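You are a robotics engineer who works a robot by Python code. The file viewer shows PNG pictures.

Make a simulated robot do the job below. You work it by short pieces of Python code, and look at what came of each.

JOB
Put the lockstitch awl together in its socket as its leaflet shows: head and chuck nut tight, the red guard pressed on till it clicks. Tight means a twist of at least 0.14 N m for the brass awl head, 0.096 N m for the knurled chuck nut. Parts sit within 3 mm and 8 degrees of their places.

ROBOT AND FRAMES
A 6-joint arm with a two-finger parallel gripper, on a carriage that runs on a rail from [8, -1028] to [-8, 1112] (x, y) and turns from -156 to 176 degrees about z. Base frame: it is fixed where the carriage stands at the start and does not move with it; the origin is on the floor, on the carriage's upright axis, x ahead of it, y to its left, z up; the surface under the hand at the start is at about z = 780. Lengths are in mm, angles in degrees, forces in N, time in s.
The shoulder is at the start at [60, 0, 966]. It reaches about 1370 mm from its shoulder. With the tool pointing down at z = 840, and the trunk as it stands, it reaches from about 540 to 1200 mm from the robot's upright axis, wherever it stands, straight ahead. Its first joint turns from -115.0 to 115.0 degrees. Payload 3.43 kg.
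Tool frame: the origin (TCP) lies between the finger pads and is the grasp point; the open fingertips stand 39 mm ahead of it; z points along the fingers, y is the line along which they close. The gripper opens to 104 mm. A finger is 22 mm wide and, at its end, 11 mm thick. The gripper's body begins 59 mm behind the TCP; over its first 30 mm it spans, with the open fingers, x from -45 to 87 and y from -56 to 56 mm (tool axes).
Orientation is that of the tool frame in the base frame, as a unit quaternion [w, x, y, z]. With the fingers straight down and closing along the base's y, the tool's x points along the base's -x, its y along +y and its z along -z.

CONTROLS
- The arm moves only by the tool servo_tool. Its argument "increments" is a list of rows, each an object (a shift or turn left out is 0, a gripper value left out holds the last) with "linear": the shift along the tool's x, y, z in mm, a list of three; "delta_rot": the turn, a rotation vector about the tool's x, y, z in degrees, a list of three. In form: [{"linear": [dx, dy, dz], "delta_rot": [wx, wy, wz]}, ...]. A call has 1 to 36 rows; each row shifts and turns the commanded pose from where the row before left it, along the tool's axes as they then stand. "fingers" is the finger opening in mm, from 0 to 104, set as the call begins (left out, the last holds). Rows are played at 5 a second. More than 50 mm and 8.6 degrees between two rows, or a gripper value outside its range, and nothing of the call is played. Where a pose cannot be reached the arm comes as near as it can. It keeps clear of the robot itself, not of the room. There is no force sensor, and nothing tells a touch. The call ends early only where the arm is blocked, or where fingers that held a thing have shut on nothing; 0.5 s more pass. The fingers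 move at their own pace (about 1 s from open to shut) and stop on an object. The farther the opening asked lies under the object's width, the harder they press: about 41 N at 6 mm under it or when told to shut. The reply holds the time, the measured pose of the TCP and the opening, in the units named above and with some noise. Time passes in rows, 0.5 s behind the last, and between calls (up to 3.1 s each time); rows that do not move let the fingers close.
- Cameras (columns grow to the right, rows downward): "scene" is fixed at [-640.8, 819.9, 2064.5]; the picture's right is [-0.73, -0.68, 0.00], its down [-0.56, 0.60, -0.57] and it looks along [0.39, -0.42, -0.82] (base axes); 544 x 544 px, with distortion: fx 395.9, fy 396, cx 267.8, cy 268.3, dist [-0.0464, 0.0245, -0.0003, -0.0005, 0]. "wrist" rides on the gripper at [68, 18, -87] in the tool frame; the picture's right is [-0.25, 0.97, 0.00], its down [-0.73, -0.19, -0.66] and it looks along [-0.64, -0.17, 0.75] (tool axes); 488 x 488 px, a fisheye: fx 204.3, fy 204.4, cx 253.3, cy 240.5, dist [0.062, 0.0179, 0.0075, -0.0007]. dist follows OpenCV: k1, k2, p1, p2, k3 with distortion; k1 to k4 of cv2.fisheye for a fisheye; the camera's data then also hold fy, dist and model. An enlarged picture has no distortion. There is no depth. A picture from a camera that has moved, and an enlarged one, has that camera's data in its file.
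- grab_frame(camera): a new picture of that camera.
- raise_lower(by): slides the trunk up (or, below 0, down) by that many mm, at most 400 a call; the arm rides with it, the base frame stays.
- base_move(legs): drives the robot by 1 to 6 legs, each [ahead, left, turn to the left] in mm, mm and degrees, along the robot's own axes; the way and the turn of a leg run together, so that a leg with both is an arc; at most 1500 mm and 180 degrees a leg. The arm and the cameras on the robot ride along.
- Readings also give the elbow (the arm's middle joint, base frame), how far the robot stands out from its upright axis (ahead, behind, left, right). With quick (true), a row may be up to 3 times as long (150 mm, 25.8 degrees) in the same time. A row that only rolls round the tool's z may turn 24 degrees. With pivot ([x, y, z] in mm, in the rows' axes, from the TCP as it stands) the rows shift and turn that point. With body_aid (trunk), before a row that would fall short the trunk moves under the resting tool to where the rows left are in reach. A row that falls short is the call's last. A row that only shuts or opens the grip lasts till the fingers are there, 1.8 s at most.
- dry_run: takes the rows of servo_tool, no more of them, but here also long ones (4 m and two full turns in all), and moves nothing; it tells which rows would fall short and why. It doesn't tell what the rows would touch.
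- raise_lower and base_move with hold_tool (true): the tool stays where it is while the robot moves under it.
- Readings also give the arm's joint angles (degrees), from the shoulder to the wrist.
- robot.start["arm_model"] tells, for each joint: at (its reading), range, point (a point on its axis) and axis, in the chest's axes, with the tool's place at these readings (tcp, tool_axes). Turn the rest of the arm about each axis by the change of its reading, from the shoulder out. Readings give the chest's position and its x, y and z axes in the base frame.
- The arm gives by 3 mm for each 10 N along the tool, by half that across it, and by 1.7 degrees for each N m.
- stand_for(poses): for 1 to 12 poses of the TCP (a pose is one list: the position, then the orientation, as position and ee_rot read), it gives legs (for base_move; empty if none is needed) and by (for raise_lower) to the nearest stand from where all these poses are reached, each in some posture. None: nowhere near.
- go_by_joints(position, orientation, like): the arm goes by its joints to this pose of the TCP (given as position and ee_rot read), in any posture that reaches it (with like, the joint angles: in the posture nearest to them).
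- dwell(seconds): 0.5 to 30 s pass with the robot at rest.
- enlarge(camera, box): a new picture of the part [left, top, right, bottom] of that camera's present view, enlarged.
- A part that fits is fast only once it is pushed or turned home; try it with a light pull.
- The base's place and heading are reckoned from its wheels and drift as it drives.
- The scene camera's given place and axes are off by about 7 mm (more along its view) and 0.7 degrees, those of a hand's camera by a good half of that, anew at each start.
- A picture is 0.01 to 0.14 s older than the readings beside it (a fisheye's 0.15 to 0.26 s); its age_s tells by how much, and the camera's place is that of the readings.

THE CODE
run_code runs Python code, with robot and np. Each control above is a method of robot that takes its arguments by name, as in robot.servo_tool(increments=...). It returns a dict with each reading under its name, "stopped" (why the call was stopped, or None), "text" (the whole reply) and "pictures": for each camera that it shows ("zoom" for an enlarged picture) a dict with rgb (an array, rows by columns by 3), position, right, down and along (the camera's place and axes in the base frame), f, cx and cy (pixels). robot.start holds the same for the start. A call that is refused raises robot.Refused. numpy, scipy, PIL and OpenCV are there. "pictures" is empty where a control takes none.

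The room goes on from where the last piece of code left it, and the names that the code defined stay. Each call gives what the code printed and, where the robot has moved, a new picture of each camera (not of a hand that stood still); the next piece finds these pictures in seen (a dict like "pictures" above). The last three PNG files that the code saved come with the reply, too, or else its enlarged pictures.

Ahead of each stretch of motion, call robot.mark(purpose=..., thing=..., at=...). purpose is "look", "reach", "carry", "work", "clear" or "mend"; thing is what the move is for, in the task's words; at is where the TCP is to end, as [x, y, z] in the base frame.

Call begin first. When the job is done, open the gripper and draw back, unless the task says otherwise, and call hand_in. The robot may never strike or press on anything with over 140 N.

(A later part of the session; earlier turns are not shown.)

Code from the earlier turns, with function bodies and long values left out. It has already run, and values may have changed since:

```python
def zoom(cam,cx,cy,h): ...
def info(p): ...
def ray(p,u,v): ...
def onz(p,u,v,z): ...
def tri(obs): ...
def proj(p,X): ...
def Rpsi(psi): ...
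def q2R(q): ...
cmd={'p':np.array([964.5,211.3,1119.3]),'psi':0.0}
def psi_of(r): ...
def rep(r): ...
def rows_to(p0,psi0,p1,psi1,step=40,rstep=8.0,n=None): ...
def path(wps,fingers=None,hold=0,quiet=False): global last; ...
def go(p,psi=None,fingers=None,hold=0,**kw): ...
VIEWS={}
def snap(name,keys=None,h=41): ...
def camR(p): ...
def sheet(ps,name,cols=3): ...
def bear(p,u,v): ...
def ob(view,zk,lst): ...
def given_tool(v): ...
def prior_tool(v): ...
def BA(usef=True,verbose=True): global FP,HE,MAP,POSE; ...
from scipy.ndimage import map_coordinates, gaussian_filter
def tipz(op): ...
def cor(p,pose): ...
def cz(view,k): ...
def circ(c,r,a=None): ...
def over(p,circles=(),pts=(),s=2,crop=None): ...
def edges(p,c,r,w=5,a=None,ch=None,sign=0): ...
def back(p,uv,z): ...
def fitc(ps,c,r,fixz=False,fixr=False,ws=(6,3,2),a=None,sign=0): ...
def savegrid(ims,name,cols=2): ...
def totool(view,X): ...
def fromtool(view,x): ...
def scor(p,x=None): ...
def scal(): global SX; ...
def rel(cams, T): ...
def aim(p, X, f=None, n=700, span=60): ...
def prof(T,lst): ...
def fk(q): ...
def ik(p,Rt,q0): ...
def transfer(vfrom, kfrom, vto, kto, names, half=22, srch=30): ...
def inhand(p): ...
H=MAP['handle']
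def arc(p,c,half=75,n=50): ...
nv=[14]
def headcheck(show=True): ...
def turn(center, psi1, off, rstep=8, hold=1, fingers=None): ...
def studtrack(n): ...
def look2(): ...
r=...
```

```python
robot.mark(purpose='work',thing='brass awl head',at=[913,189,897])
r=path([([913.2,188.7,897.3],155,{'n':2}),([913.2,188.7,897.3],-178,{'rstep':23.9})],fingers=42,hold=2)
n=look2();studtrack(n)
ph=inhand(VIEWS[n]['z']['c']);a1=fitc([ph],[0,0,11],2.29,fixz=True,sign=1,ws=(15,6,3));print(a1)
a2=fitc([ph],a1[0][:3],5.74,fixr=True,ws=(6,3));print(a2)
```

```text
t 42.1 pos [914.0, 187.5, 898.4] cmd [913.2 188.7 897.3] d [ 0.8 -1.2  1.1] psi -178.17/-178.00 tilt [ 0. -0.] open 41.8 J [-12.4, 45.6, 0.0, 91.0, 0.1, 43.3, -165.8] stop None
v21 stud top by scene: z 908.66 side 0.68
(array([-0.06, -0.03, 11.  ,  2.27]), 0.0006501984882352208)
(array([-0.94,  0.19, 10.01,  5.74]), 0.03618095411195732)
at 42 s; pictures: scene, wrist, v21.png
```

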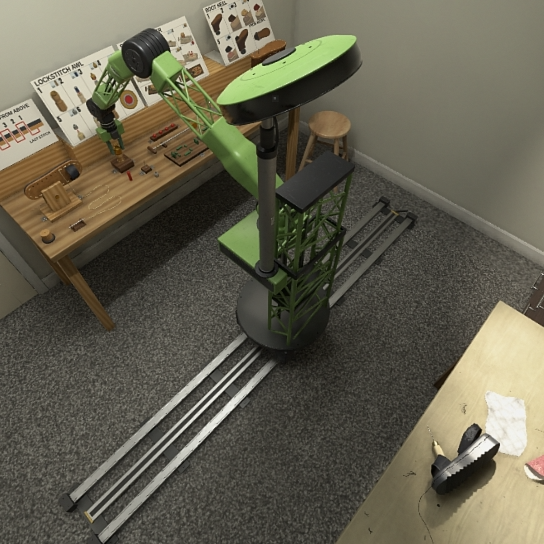

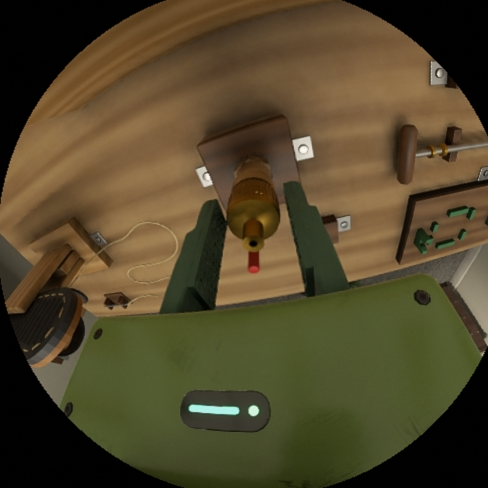

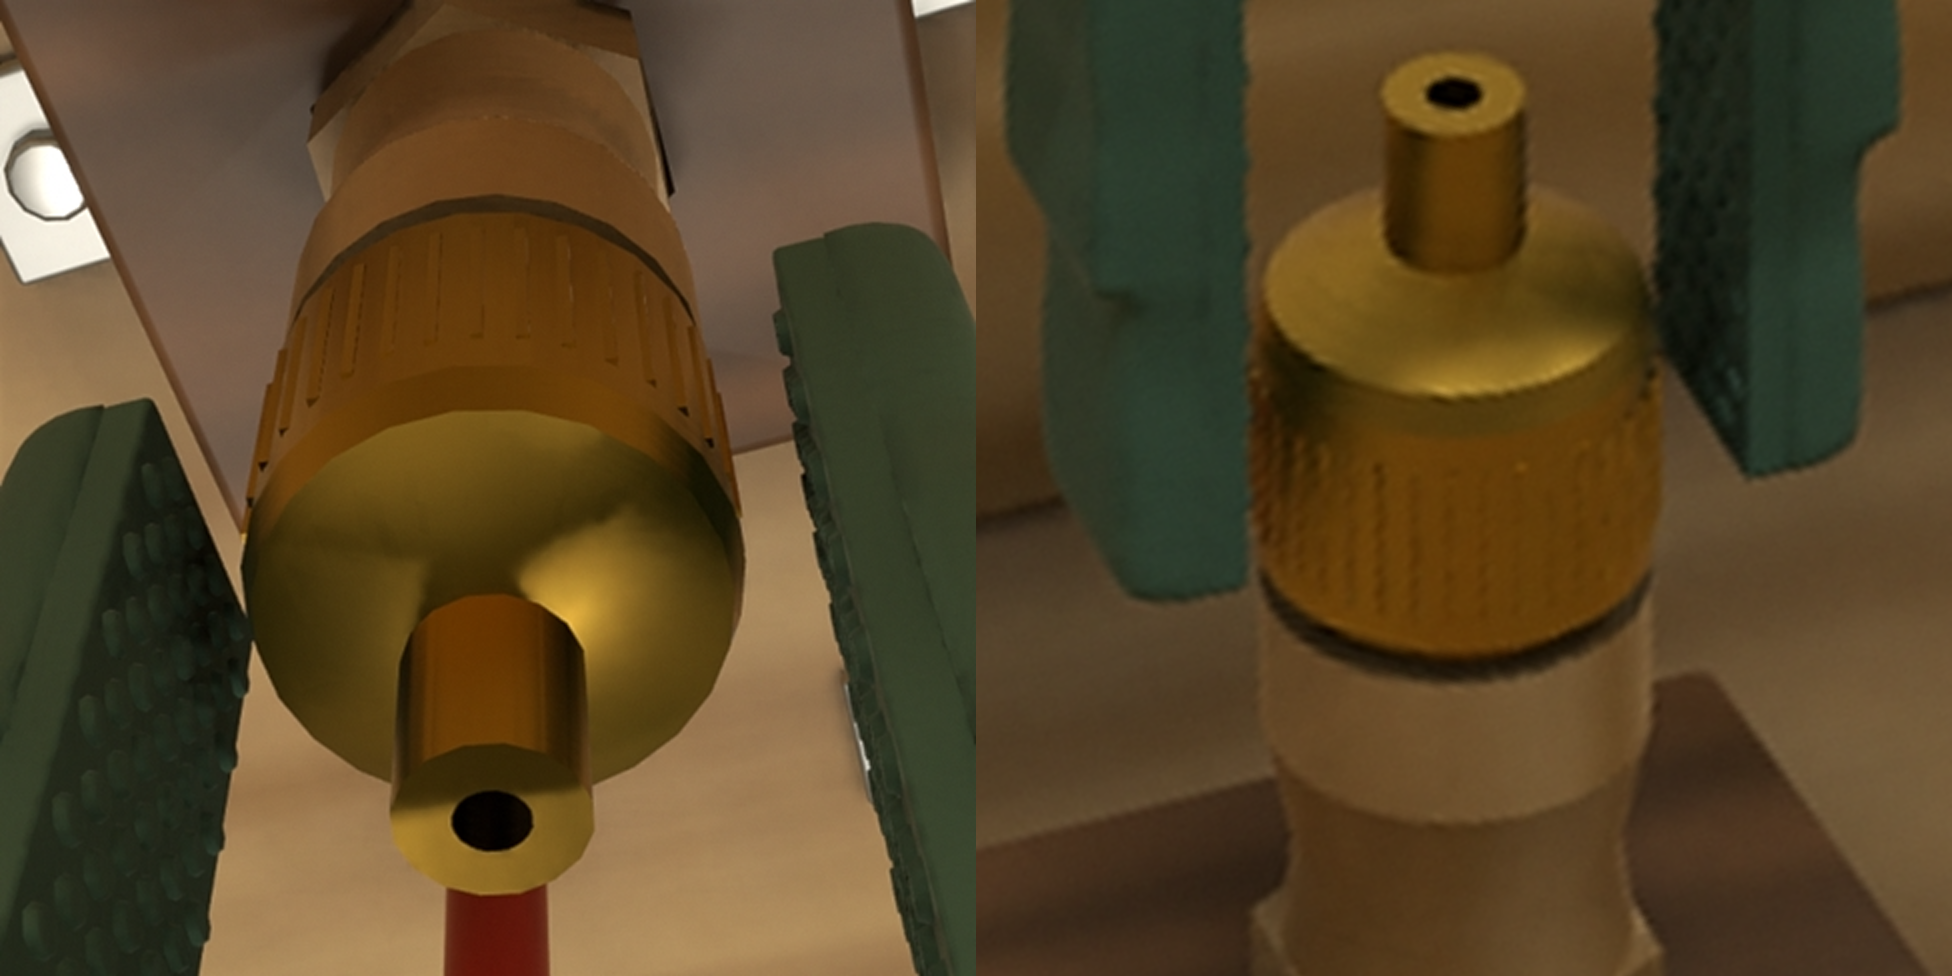

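```python
def ribs(n,cx,ztop,rr=16.3,dz=30.,w=50):
    ph=inhand(VIEWS[n]['z']['c']);a=np.radians(np.arange(-15-w,-15+w,.25));g=ph['rgb'].astype(float).sum(2);out=0
    for d in np.arange(dz,dz+9,.5):
        u=proj(ph,circ([cx,0,ztop-d],rr,a));out=out+map_coordinates(g,[u[:,1],u[:,0]],order=1)
    e=np.abs(np.gradient(out-gaussian_filter(out,16)));return np.degrees(a),e
def lookS():
    n='v%d'%nv[0];nv[0]+=1
    v=snap(n,[],h=36);v['z']['c']=zoom('wrist',253,210,50);v['sc']=zoom('scene',118,151,6);return n
def showS(ns,name='a.png'):
    savegrid([over(VIEWS[n]['z']['c'],s=2)[100:700,190:790] for n in ns]+[aim(scor(VIEWS[n]['sc']),H+[0,0,8],span=66,n=600)['rgb'] for n in ns],name,len(ns))
r=go(cmd['p'],fingers=29.5,hold=1)
ns=[lookS()]
for ps,z in [(-67,896.2),(44,895.6),(155,895.0)]:
    r=turn([912.9,188.7,z],ps,[-0.6,0],rstep=8.55)
    ns.append(lookS())
    if cmd['psi']-psi_of(r)>0.6 or r['stopped']: break
showS(ns,'turn2.png')
```

```text
t 43.1 pos [914.0, 187.5, 898.2] cmd [913.2 188.7 897.3] d [ 0.8 -1.2  0.9] psi -178.28/-178.00 tilt [ 0. -0.] open 33.0 J [-12.4, 45.6, 0.0, 91.0, 0.1, 43.3, -165.9] stop None
t 46.1 pos [913.3, 187.7, 898.2] cmd [912.67 188.15 896.2 ] d [ 0.63 -0.45  2.  ] psi -66.90/-67.00 tilt [-0.16  0.03] open 33.0 J [-12.4, 45.6, 0.0, 91.2, 0.0, 43.3, -54.6] stop None
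t 49.0 pos [913.7, 188.3, 897.4] cmd [912.47 189.12 895.6 ] d [ 1.23 -0.82  1.8 ] psi 43.90/44.00 tilt [-0.02  0.26] open 33.0 J [-12.4, 45.5, 0.0, 91.3, 0.3, 43.0, 56.2] stop None
t 51.9 pos [914.0, 189.3, 897.3] cmd [913.44 188.95 895.  ] d [0.56 0.35 2.3 ] psi 155.18/155.00 tilt [0.45 0.1 ] open 33.0 J [-12.4, 45.5, 0.0, 91.5, 0.1, 42.6, 167.6] stop None
at 52 s; pictures: scene, wrist
```

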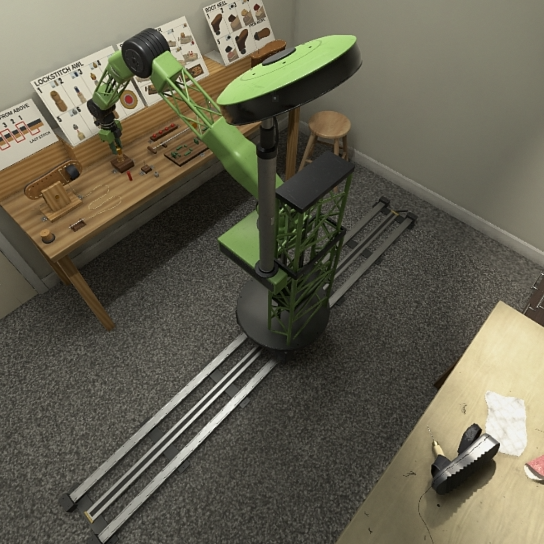

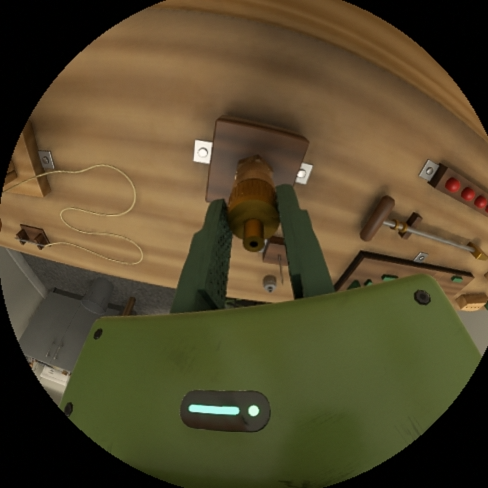

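View /workdir/runs/start0/turn2.png

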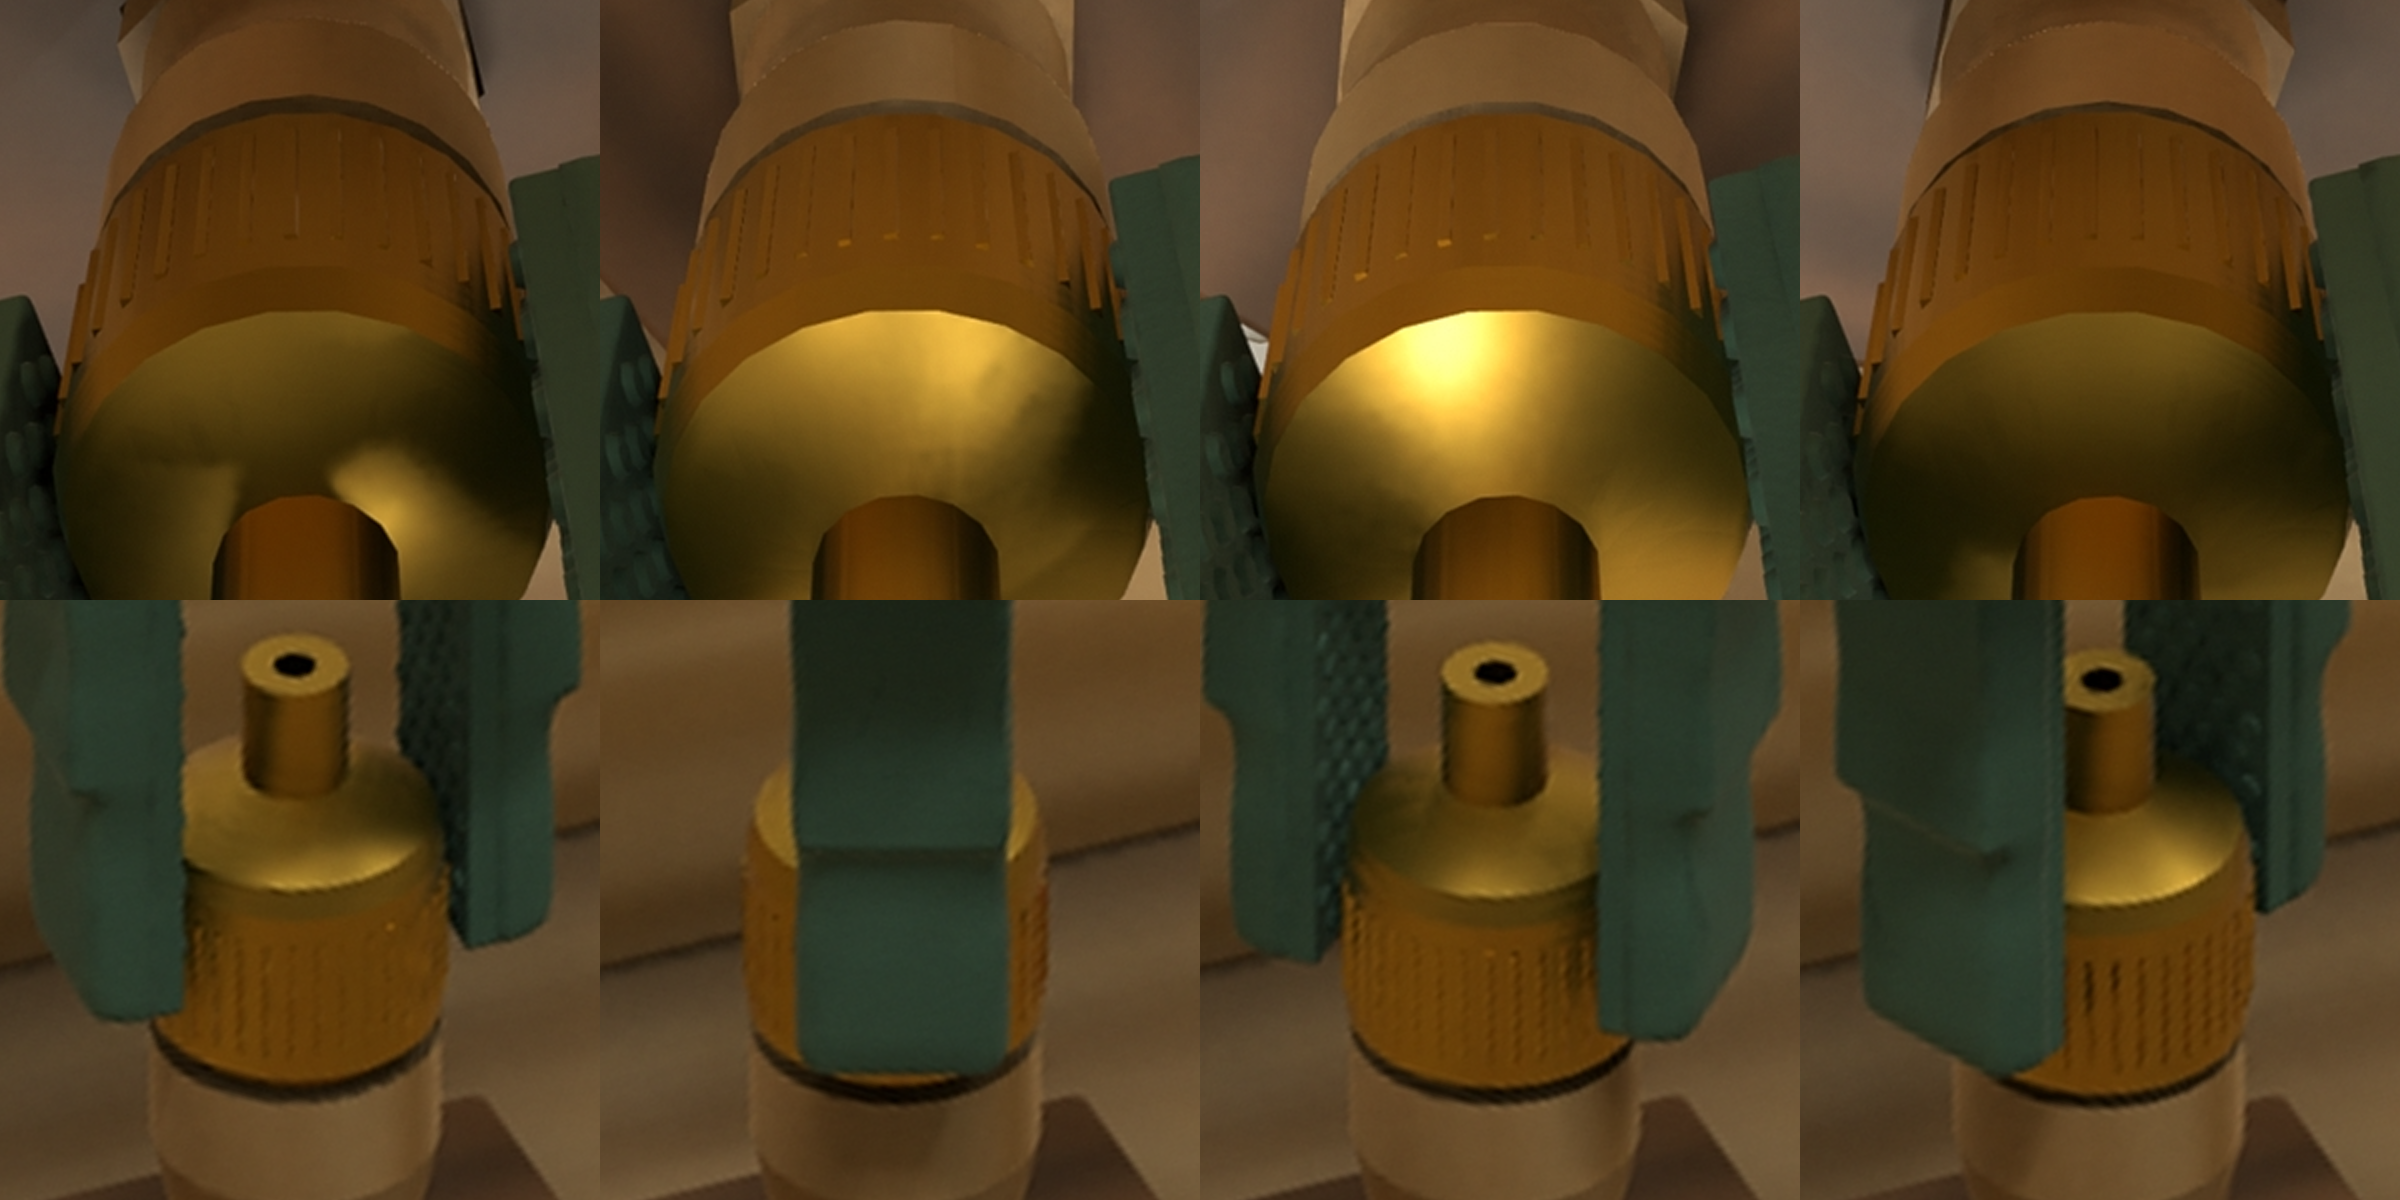

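```python
r=path([([913.0,188.9,896.0],155,{'n':2}),([913.0,188.9,896.0],-178,{'rstep':23.9})],fingers=42,hold=1)
r=go(cmd['p'],fingers=29.5,hold=1)
ns=[lookS()];studtrack(ns[0])
ph=inhand(VIEWS[ns[0]]['z']['c']);a1=fitc([ph],[0,0,10.5],2.29,fixz=True,sign=1,ws=(15,6,3));print(a1)
a2=fitc([ph],a1[0][:3],5.74,fixr=True,ws=(6,3));print(a2)
offx=float(np.clip((a1[0][0]+a2[0][0])/2,-1.2,1.2))
for ps,z in [(-67,895.3),(44,894.7),(155,894.2)]:
    r=turn([913.2,188.8,z],ps,[offx,0],rstep=8.55)
    ns.append(lookS())
    if cmd['psi']-psi_of(r)>0.6 or r['stopped']: break
showS(ns,'turn3.png')
```

```text
t 56.7 pos [911.6, 189.3, 897.3] cmd [913.  188.9 896. ] d [-1.4  0.4  1.3] psi -178.28/-178.00 tilt [-0.11  0.12] open 41.7 J [-12.4, 45.6, 0.0, 91.3, 0.1, 43.2, -166.0] stop None
t 57.4 pos [911.6, 189.3, 897.2] cmd [913.  188.9 896. ] d [-1.4  0.4  1.2] psi -177.82/-178.00 tilt [-0.11  0.  ] open 32.8 J [-12.4, 45.6, 0.0, 91.3, 0.1, 43.1, -165.6] stop None
v26 stud top by scene: z 907.66 side -0.22
(array([ 0.98, -0.25, 10.5 ,  2.31]), 0.002417367042023555)
(array([ 1.17, -0.28, 10.73,  5.74]), 0.0360653785268088)
t 60.4 pos [914.9, 188.9, 896.5] cmd [913.62 189.79 895.3 ] d [ 1.28 -0.89  1.2 ] psi -66.90/-67.00 tilt [-0.41  0.  ] open 32.8 J [-12.5, 45.8, 0.0, 90.9, 0.1, 43.6, -54.5] stop None
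t 63.3 pos [914.3, 187.3, 896.9] cmd [913.97 188.06 894.7 ] d [ 0.33 -0.76  2.2 ] psi 43.90/44.00 tilt [0.15 0.06] open 32.8 J [-12.4, 45.7, 0.0, 91.2, 0.1, 42.9, 56.3] stop None
t 66.2 pos [912.9, 188.4, 895.6] cmd [912.23 188.35 894.2 ] d [0.67 0.05 1.4 ] psi 154.82/155.00 tilt [-0.09 -0.14] open 32.8 J [-12.4, 45.6, 0.0, 91.4, -0.1, 43.1, 167.4] stop None
at 66 s; pictures: scene, wrist
```

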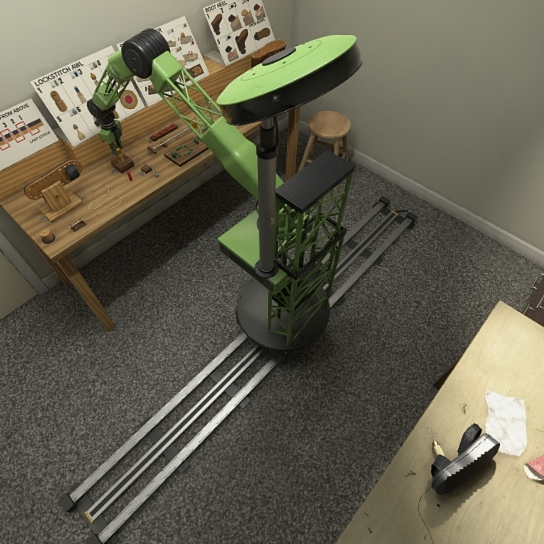

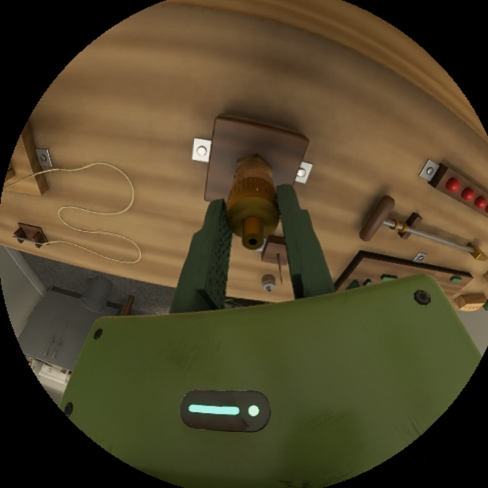

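View /workdir/runs/start0/turn3.png

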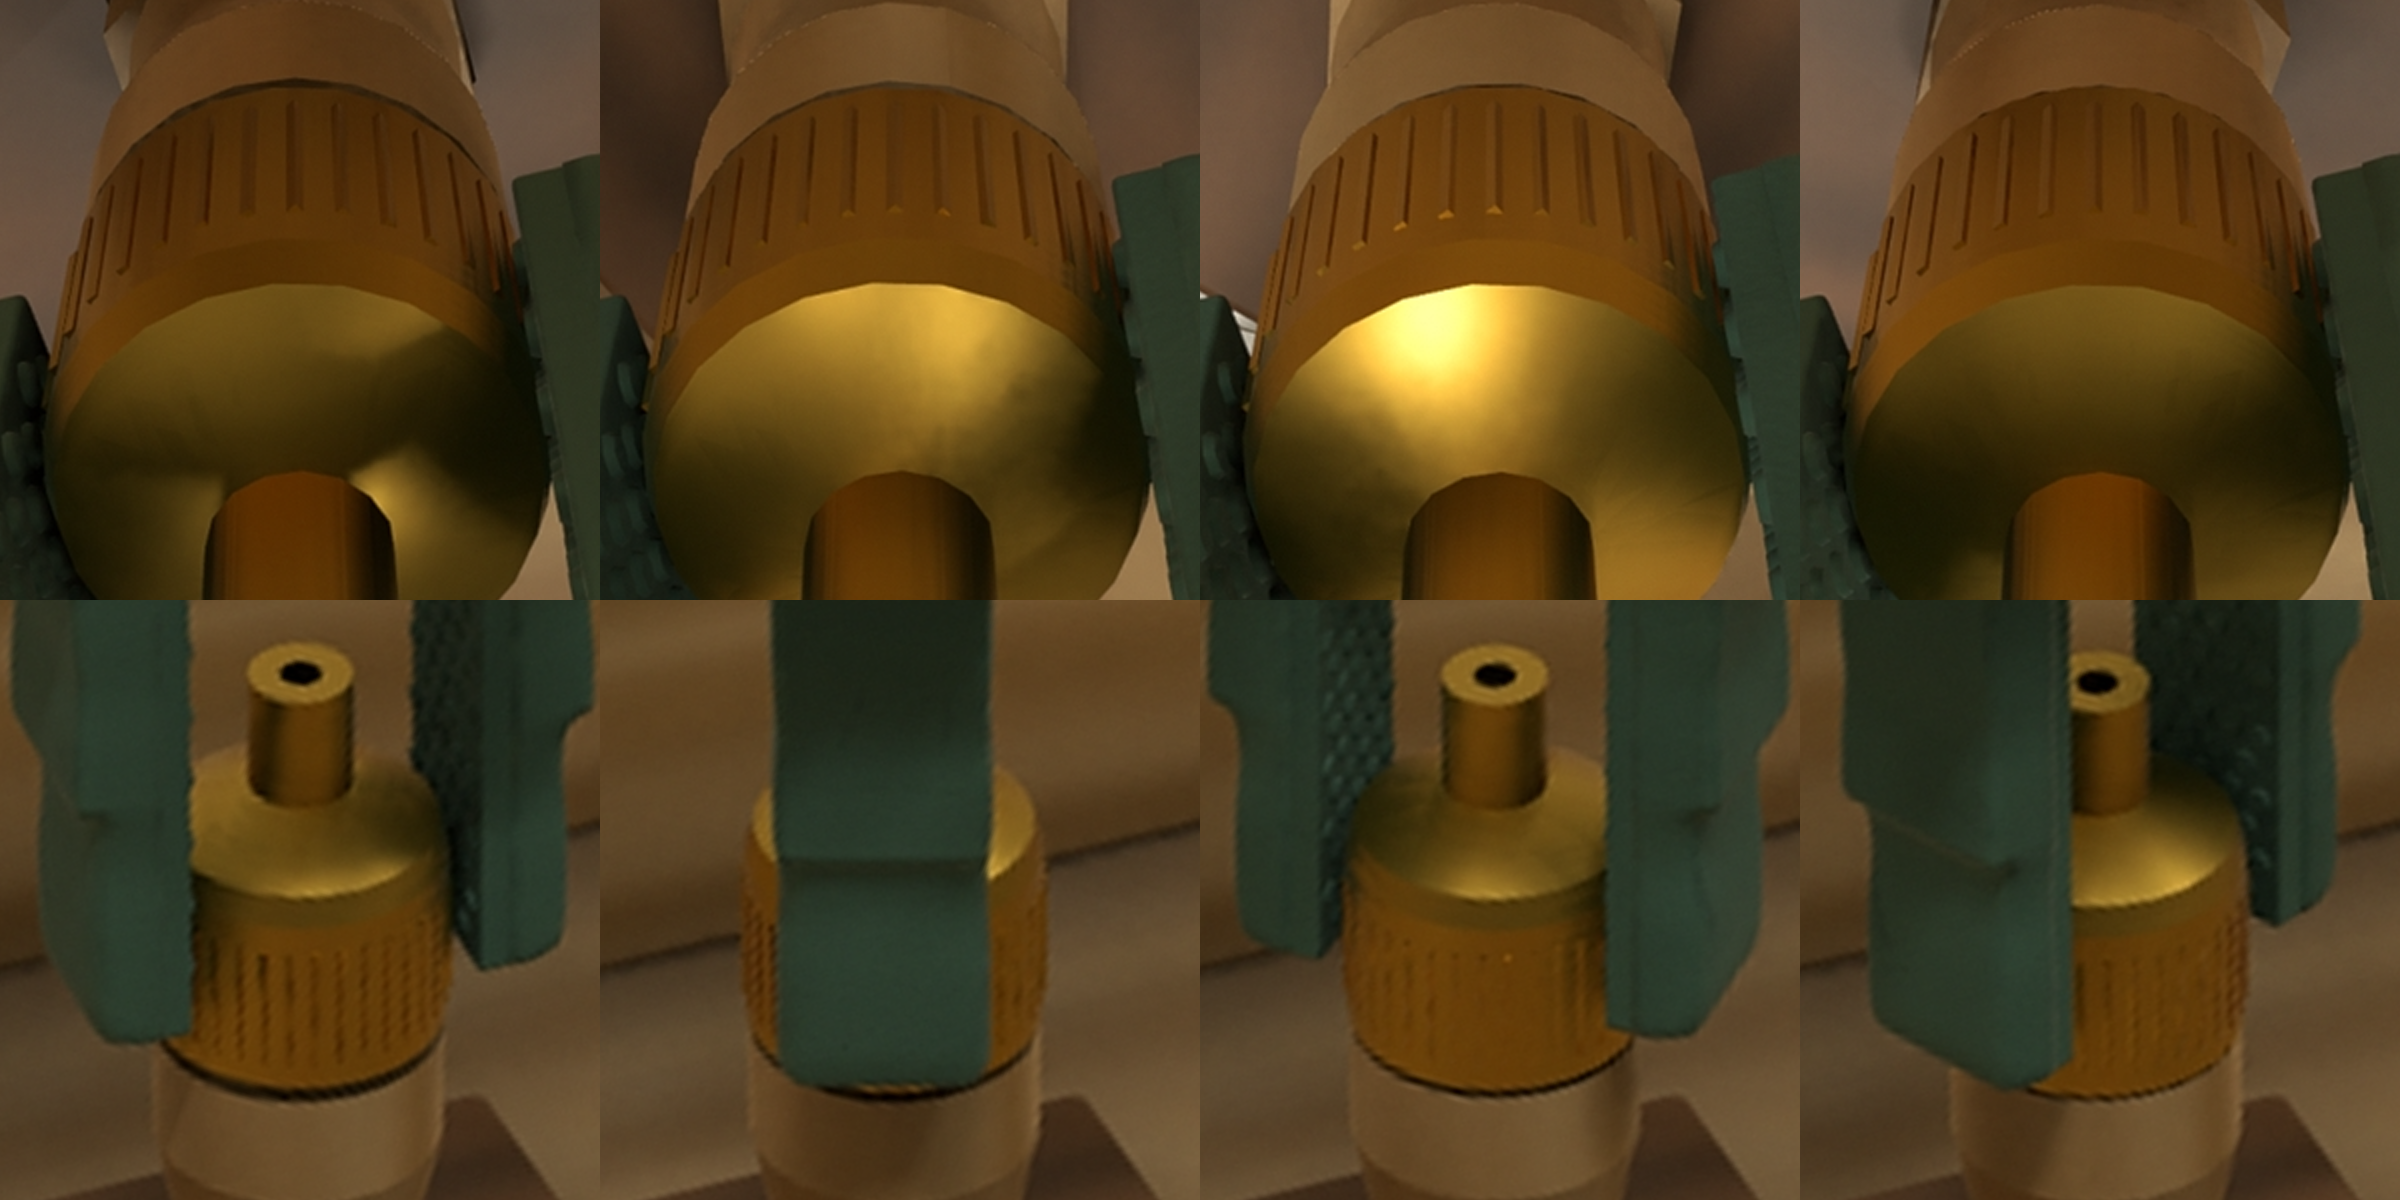

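```python
r=path([([913.2,188.7,895.0],155,{'n':2}),([913.2,188.7,895.0],-30,{'rstep':23.9})],fingers=42,hold=1)
r=go(cmd['p'],fingers=29.5,hold=1)
ns=[lookS()]
ph=inhand(VIEWS[ns[0]]['z']['c']);a1=fitc([ph],[0,0,10.5],2.29,fixz=True,sign=1,ws=(15,6,3));print(a1)
a2=fitc([ph],a1[0][:3],5.74,fixr=True,ws=(6,3));print(a2)
offx=float(np.clip((a1[0][0]+a2[0][0])/2,-1.2,1.2))
for ps in [4,29,54]:
    r=turn([913.2,188.8,894.4],ps,[offx,0],rstep=8.55)
    ns.append(lookS())
    if cmd['psi']-psi_of(r)>0.5 or r['stopped']: break
showS(ns,'turn4.png')
```

```text
t 69.3 pos [912.6, 186.2, 898.7] cmd [913.2 188.7 895. ] d [-0.6 -2.5  3.7] psi -30.27/-30.00 tilt [ 0.03 -0.11] open 41.8 J [-12.4, 45.5, 0.0, 91.5, -0.2, 42.9, -17.7] stop None
t 70.0 pos [912.6, 186.2, 898.6] cmd [913.2 188.7 895. ] d [-0.6 -2.5  3.6] psi -29.91/-30.00 tilt [ 0.03 -0.11] open 33.0 J [-12.4, 45.5, 0.0, 91.5, -0.2, 42.9, -17.4] stop None
(array([-0.7 ,  0.08, 10.5 ,  2.24]), 0.003882233213846842)
(array([-2.21,  0.48,  8.77,  5.74]), 0.033071438290436905)
t 71.2 pos [911.0, 187.3, 897.0] cmd [912.   188.88 894.4 ] d [-1.   -1.58  2.6 ] psi 4.13/4.00 tilt [ 0.11 -0.23] open 33.0 J [-12.5, 45.5, 0.0, 91.6, -0.3, 42.8, 16.8] stop None
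t 72.2 pos [912.4, 189.4, 897.5] cmd [912.15 189.38 894.4 ] d [0.25 0.02 3.1 ] psi 29.18/29.00 tilt [-0.06 -0.22] open 33.0 J [-12.5, 45.6, 0.0, 91.4, -0.2, 43.1, 42.0] stop None
t 73.1 pos [912.9, 189.8, 897.4] cmd [912.49 189.77 894.4 ] d [0.41 0.03 3.  ] psi 54.26/54.00 tilt [-0.31  0.16] open 33.0 J [-12.5, 45.6, 0.0, 91.2, 0.2, 43.3, 66.5] stop None
at 73 s; pictures: scene, wrist
```

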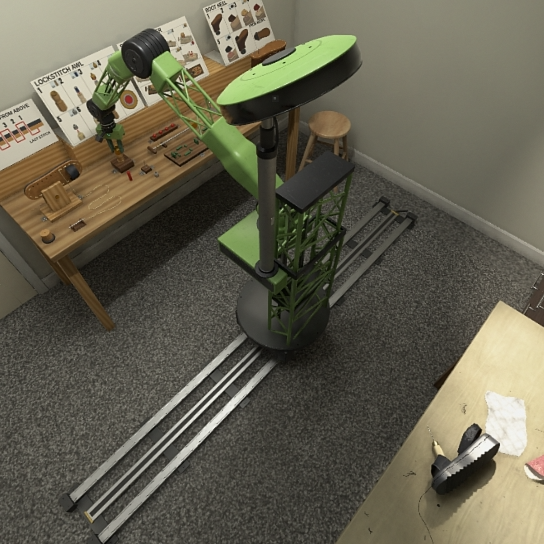

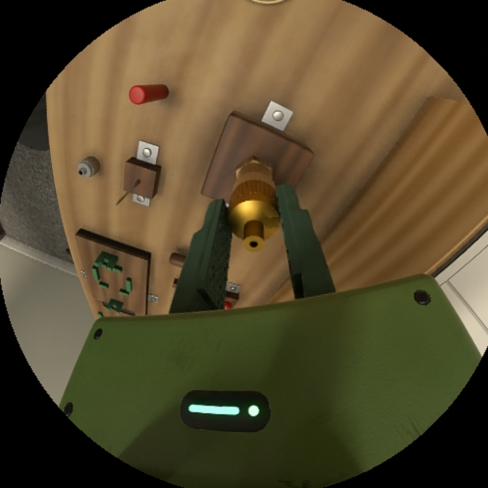

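View /workdir/runs/start0/turn4.png

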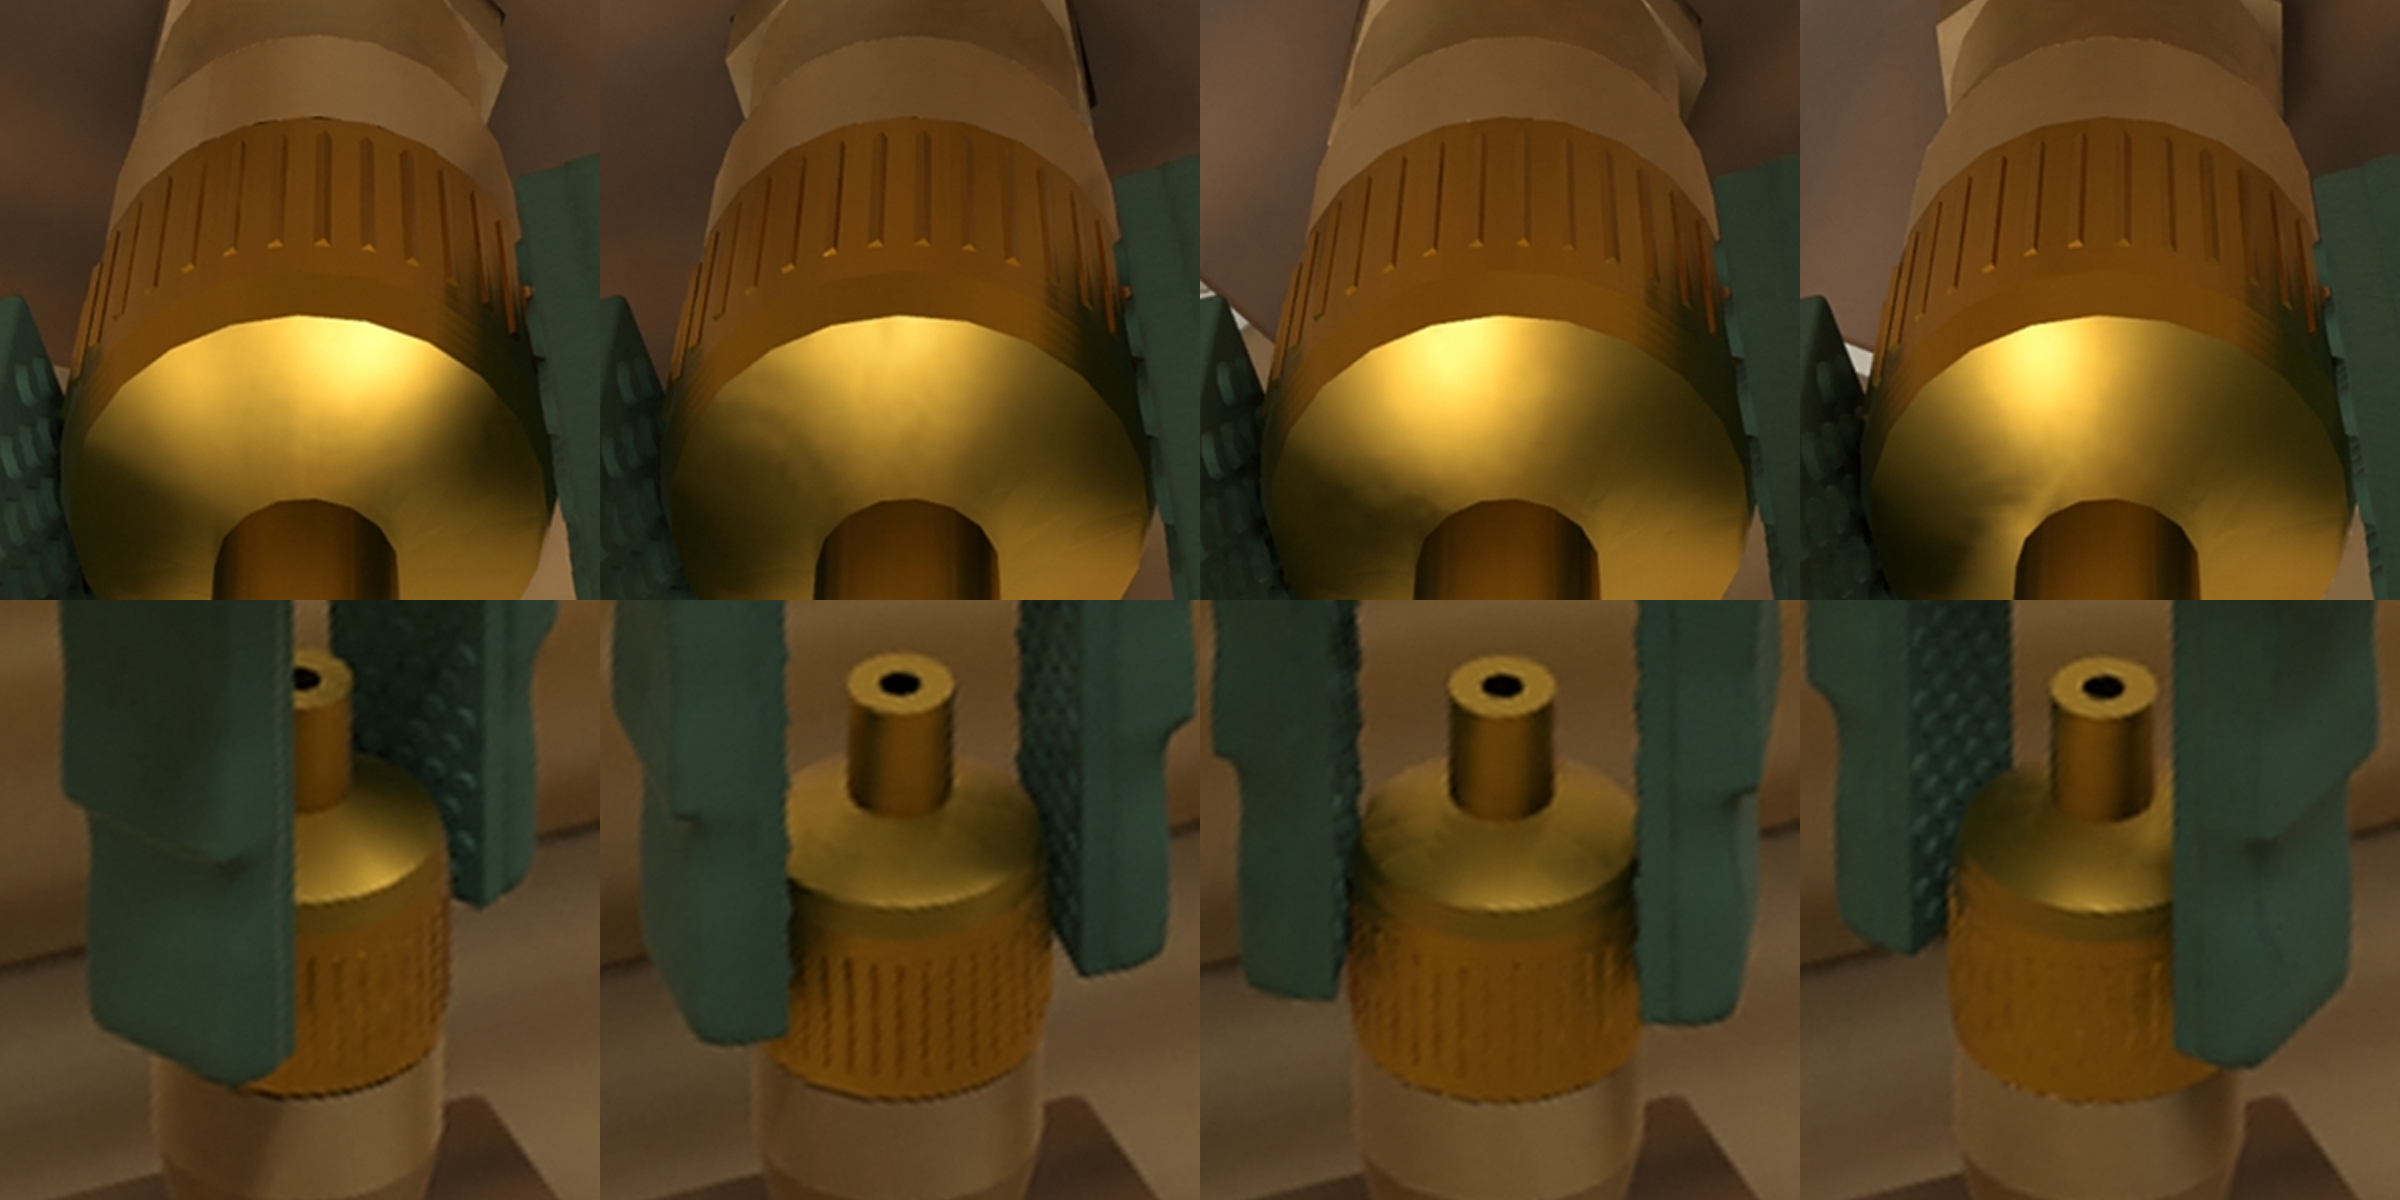

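```python
ns=ns[-1:]
for ps in [71,88,105]:
    r=turn([913.2,188.8,894.4],ps,[offx,0],rstep=8.55)
    ns.append(lookS())
    if cmd['psi']-psi_of(r)>0.45 or r['stopped']: break
showS(ns,'turn5.png')
```

```text
t 73.8 pos [912.0, 189.1, 897.1] cmd [912.81 189.93 894.4 ] d [-0.81 -0.83  2.7 ] psi 70.94/71.00 tilt [-0.25  0.04] open 33.0 J [-12.5, 45.7, 0.0, 91.2, 0.3, 43.4, 83.3] stop None
t 74.5 pos [912.1, 189.5, 897.3] cmd [913.16 190.   894.4 ] d [-1.06 -0.5   2.9 ] psi 87.89/88.00 tilt [-0.    0.16] open 32.7 J [-12.5, 45.6, 0.0, 91.3, 0.2, 43.1, 100.3] stop None
t 75.3 pos [914.5, 189.2, 895.6] cmd [913.51 189.96 894.4 ] d [ 0.99 -0.76  1.2 ] psi 105.11/105.00 tilt [-0.16  0.02] open 32.7 J [-12.5, 45.7, 0.0, 91.0, 0.2, 43.5, 117.5] stop None
at 75 s; pictures: scene, wrist
```

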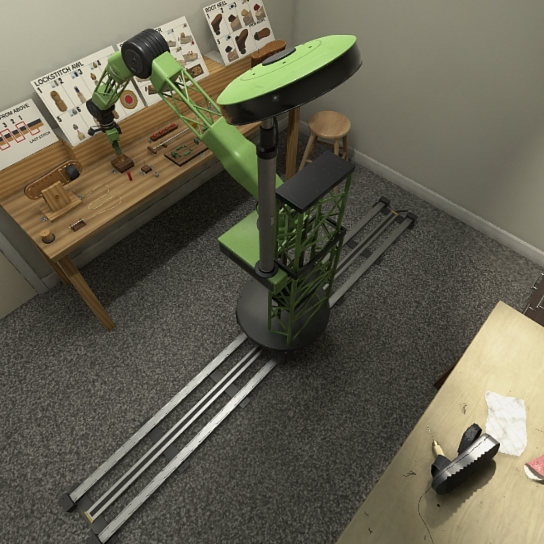

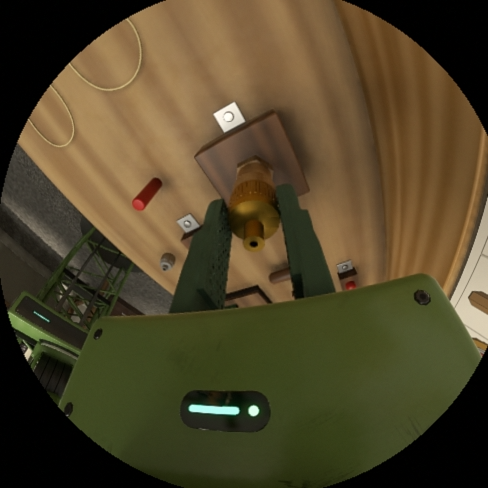

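View /workdir/runs/start0/turn5.png

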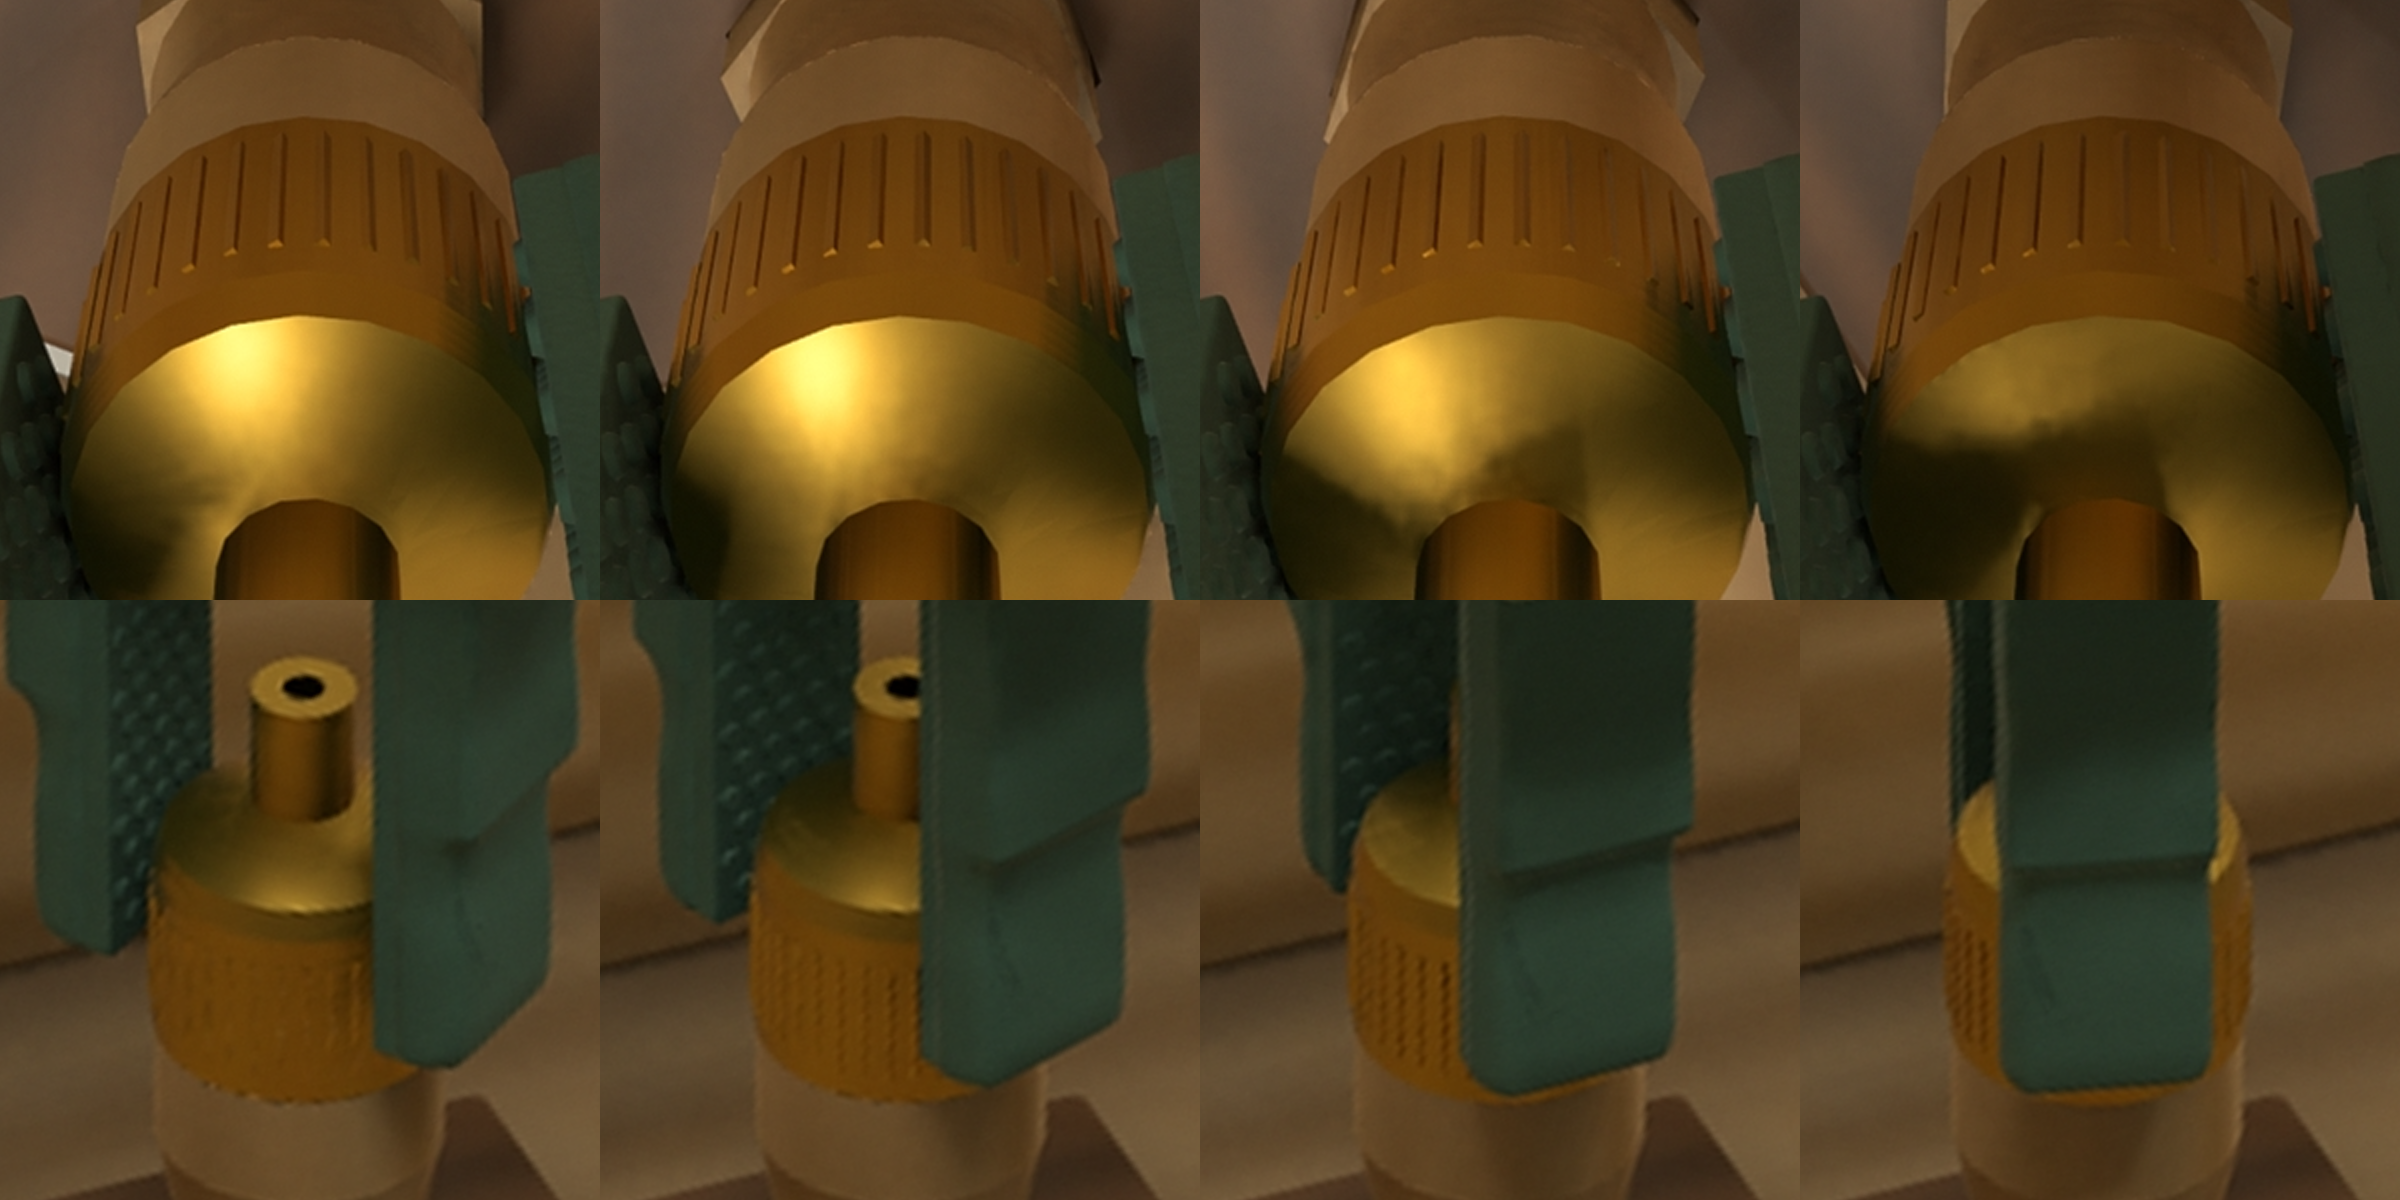

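```python
ns=ns[-1:]
for ps in [122,139,156]:
    r=turn([913.2,188.8,894.4],ps,[offx,0],rstep=8.55)
    ns.append(lookS())
    if cmd['psi']-psi_of(r)>0.45 or r['stopped']: break
showS(ns,'turn6.png')
```

```text
t 76.7 pos [914.2, 188.4, 897.7] cmd [913.84 189.82 894.4 ] d [ 0.36 -1.42  3.3 ] psi 121.85/122.00 tilt [-0.26 -0.01] open 32.7 J [-12.5, 45.7, 0.0, 90.8, 0.2, 43.8, 134.1] stop None
t 77.5 pos [913.9, 188.3, 897.4] cmd [914.11 189.59 894.4 ] d [-0.21 -1.29  3.  ] psi 138.93/139.00 tilt [0.11 0.04] open 32.7 J [-12.5, 45.6, 0.0, 91.1, 0.0, 43.3, 151.4] stop None
t 78.8 pos [914.0, 188.8, 897.4] cmd [914.3  189.29 894.4 ] d [-0.3  -0.49  3.  ] psi 155.76/156.00 tilt [0.11 0.02] open 32.7 J [-12.5, 45.6, 0.0, 91.1, 0.0, 43.1, 168.3] stop None
at 79 s; pictures: scene, wrist
```

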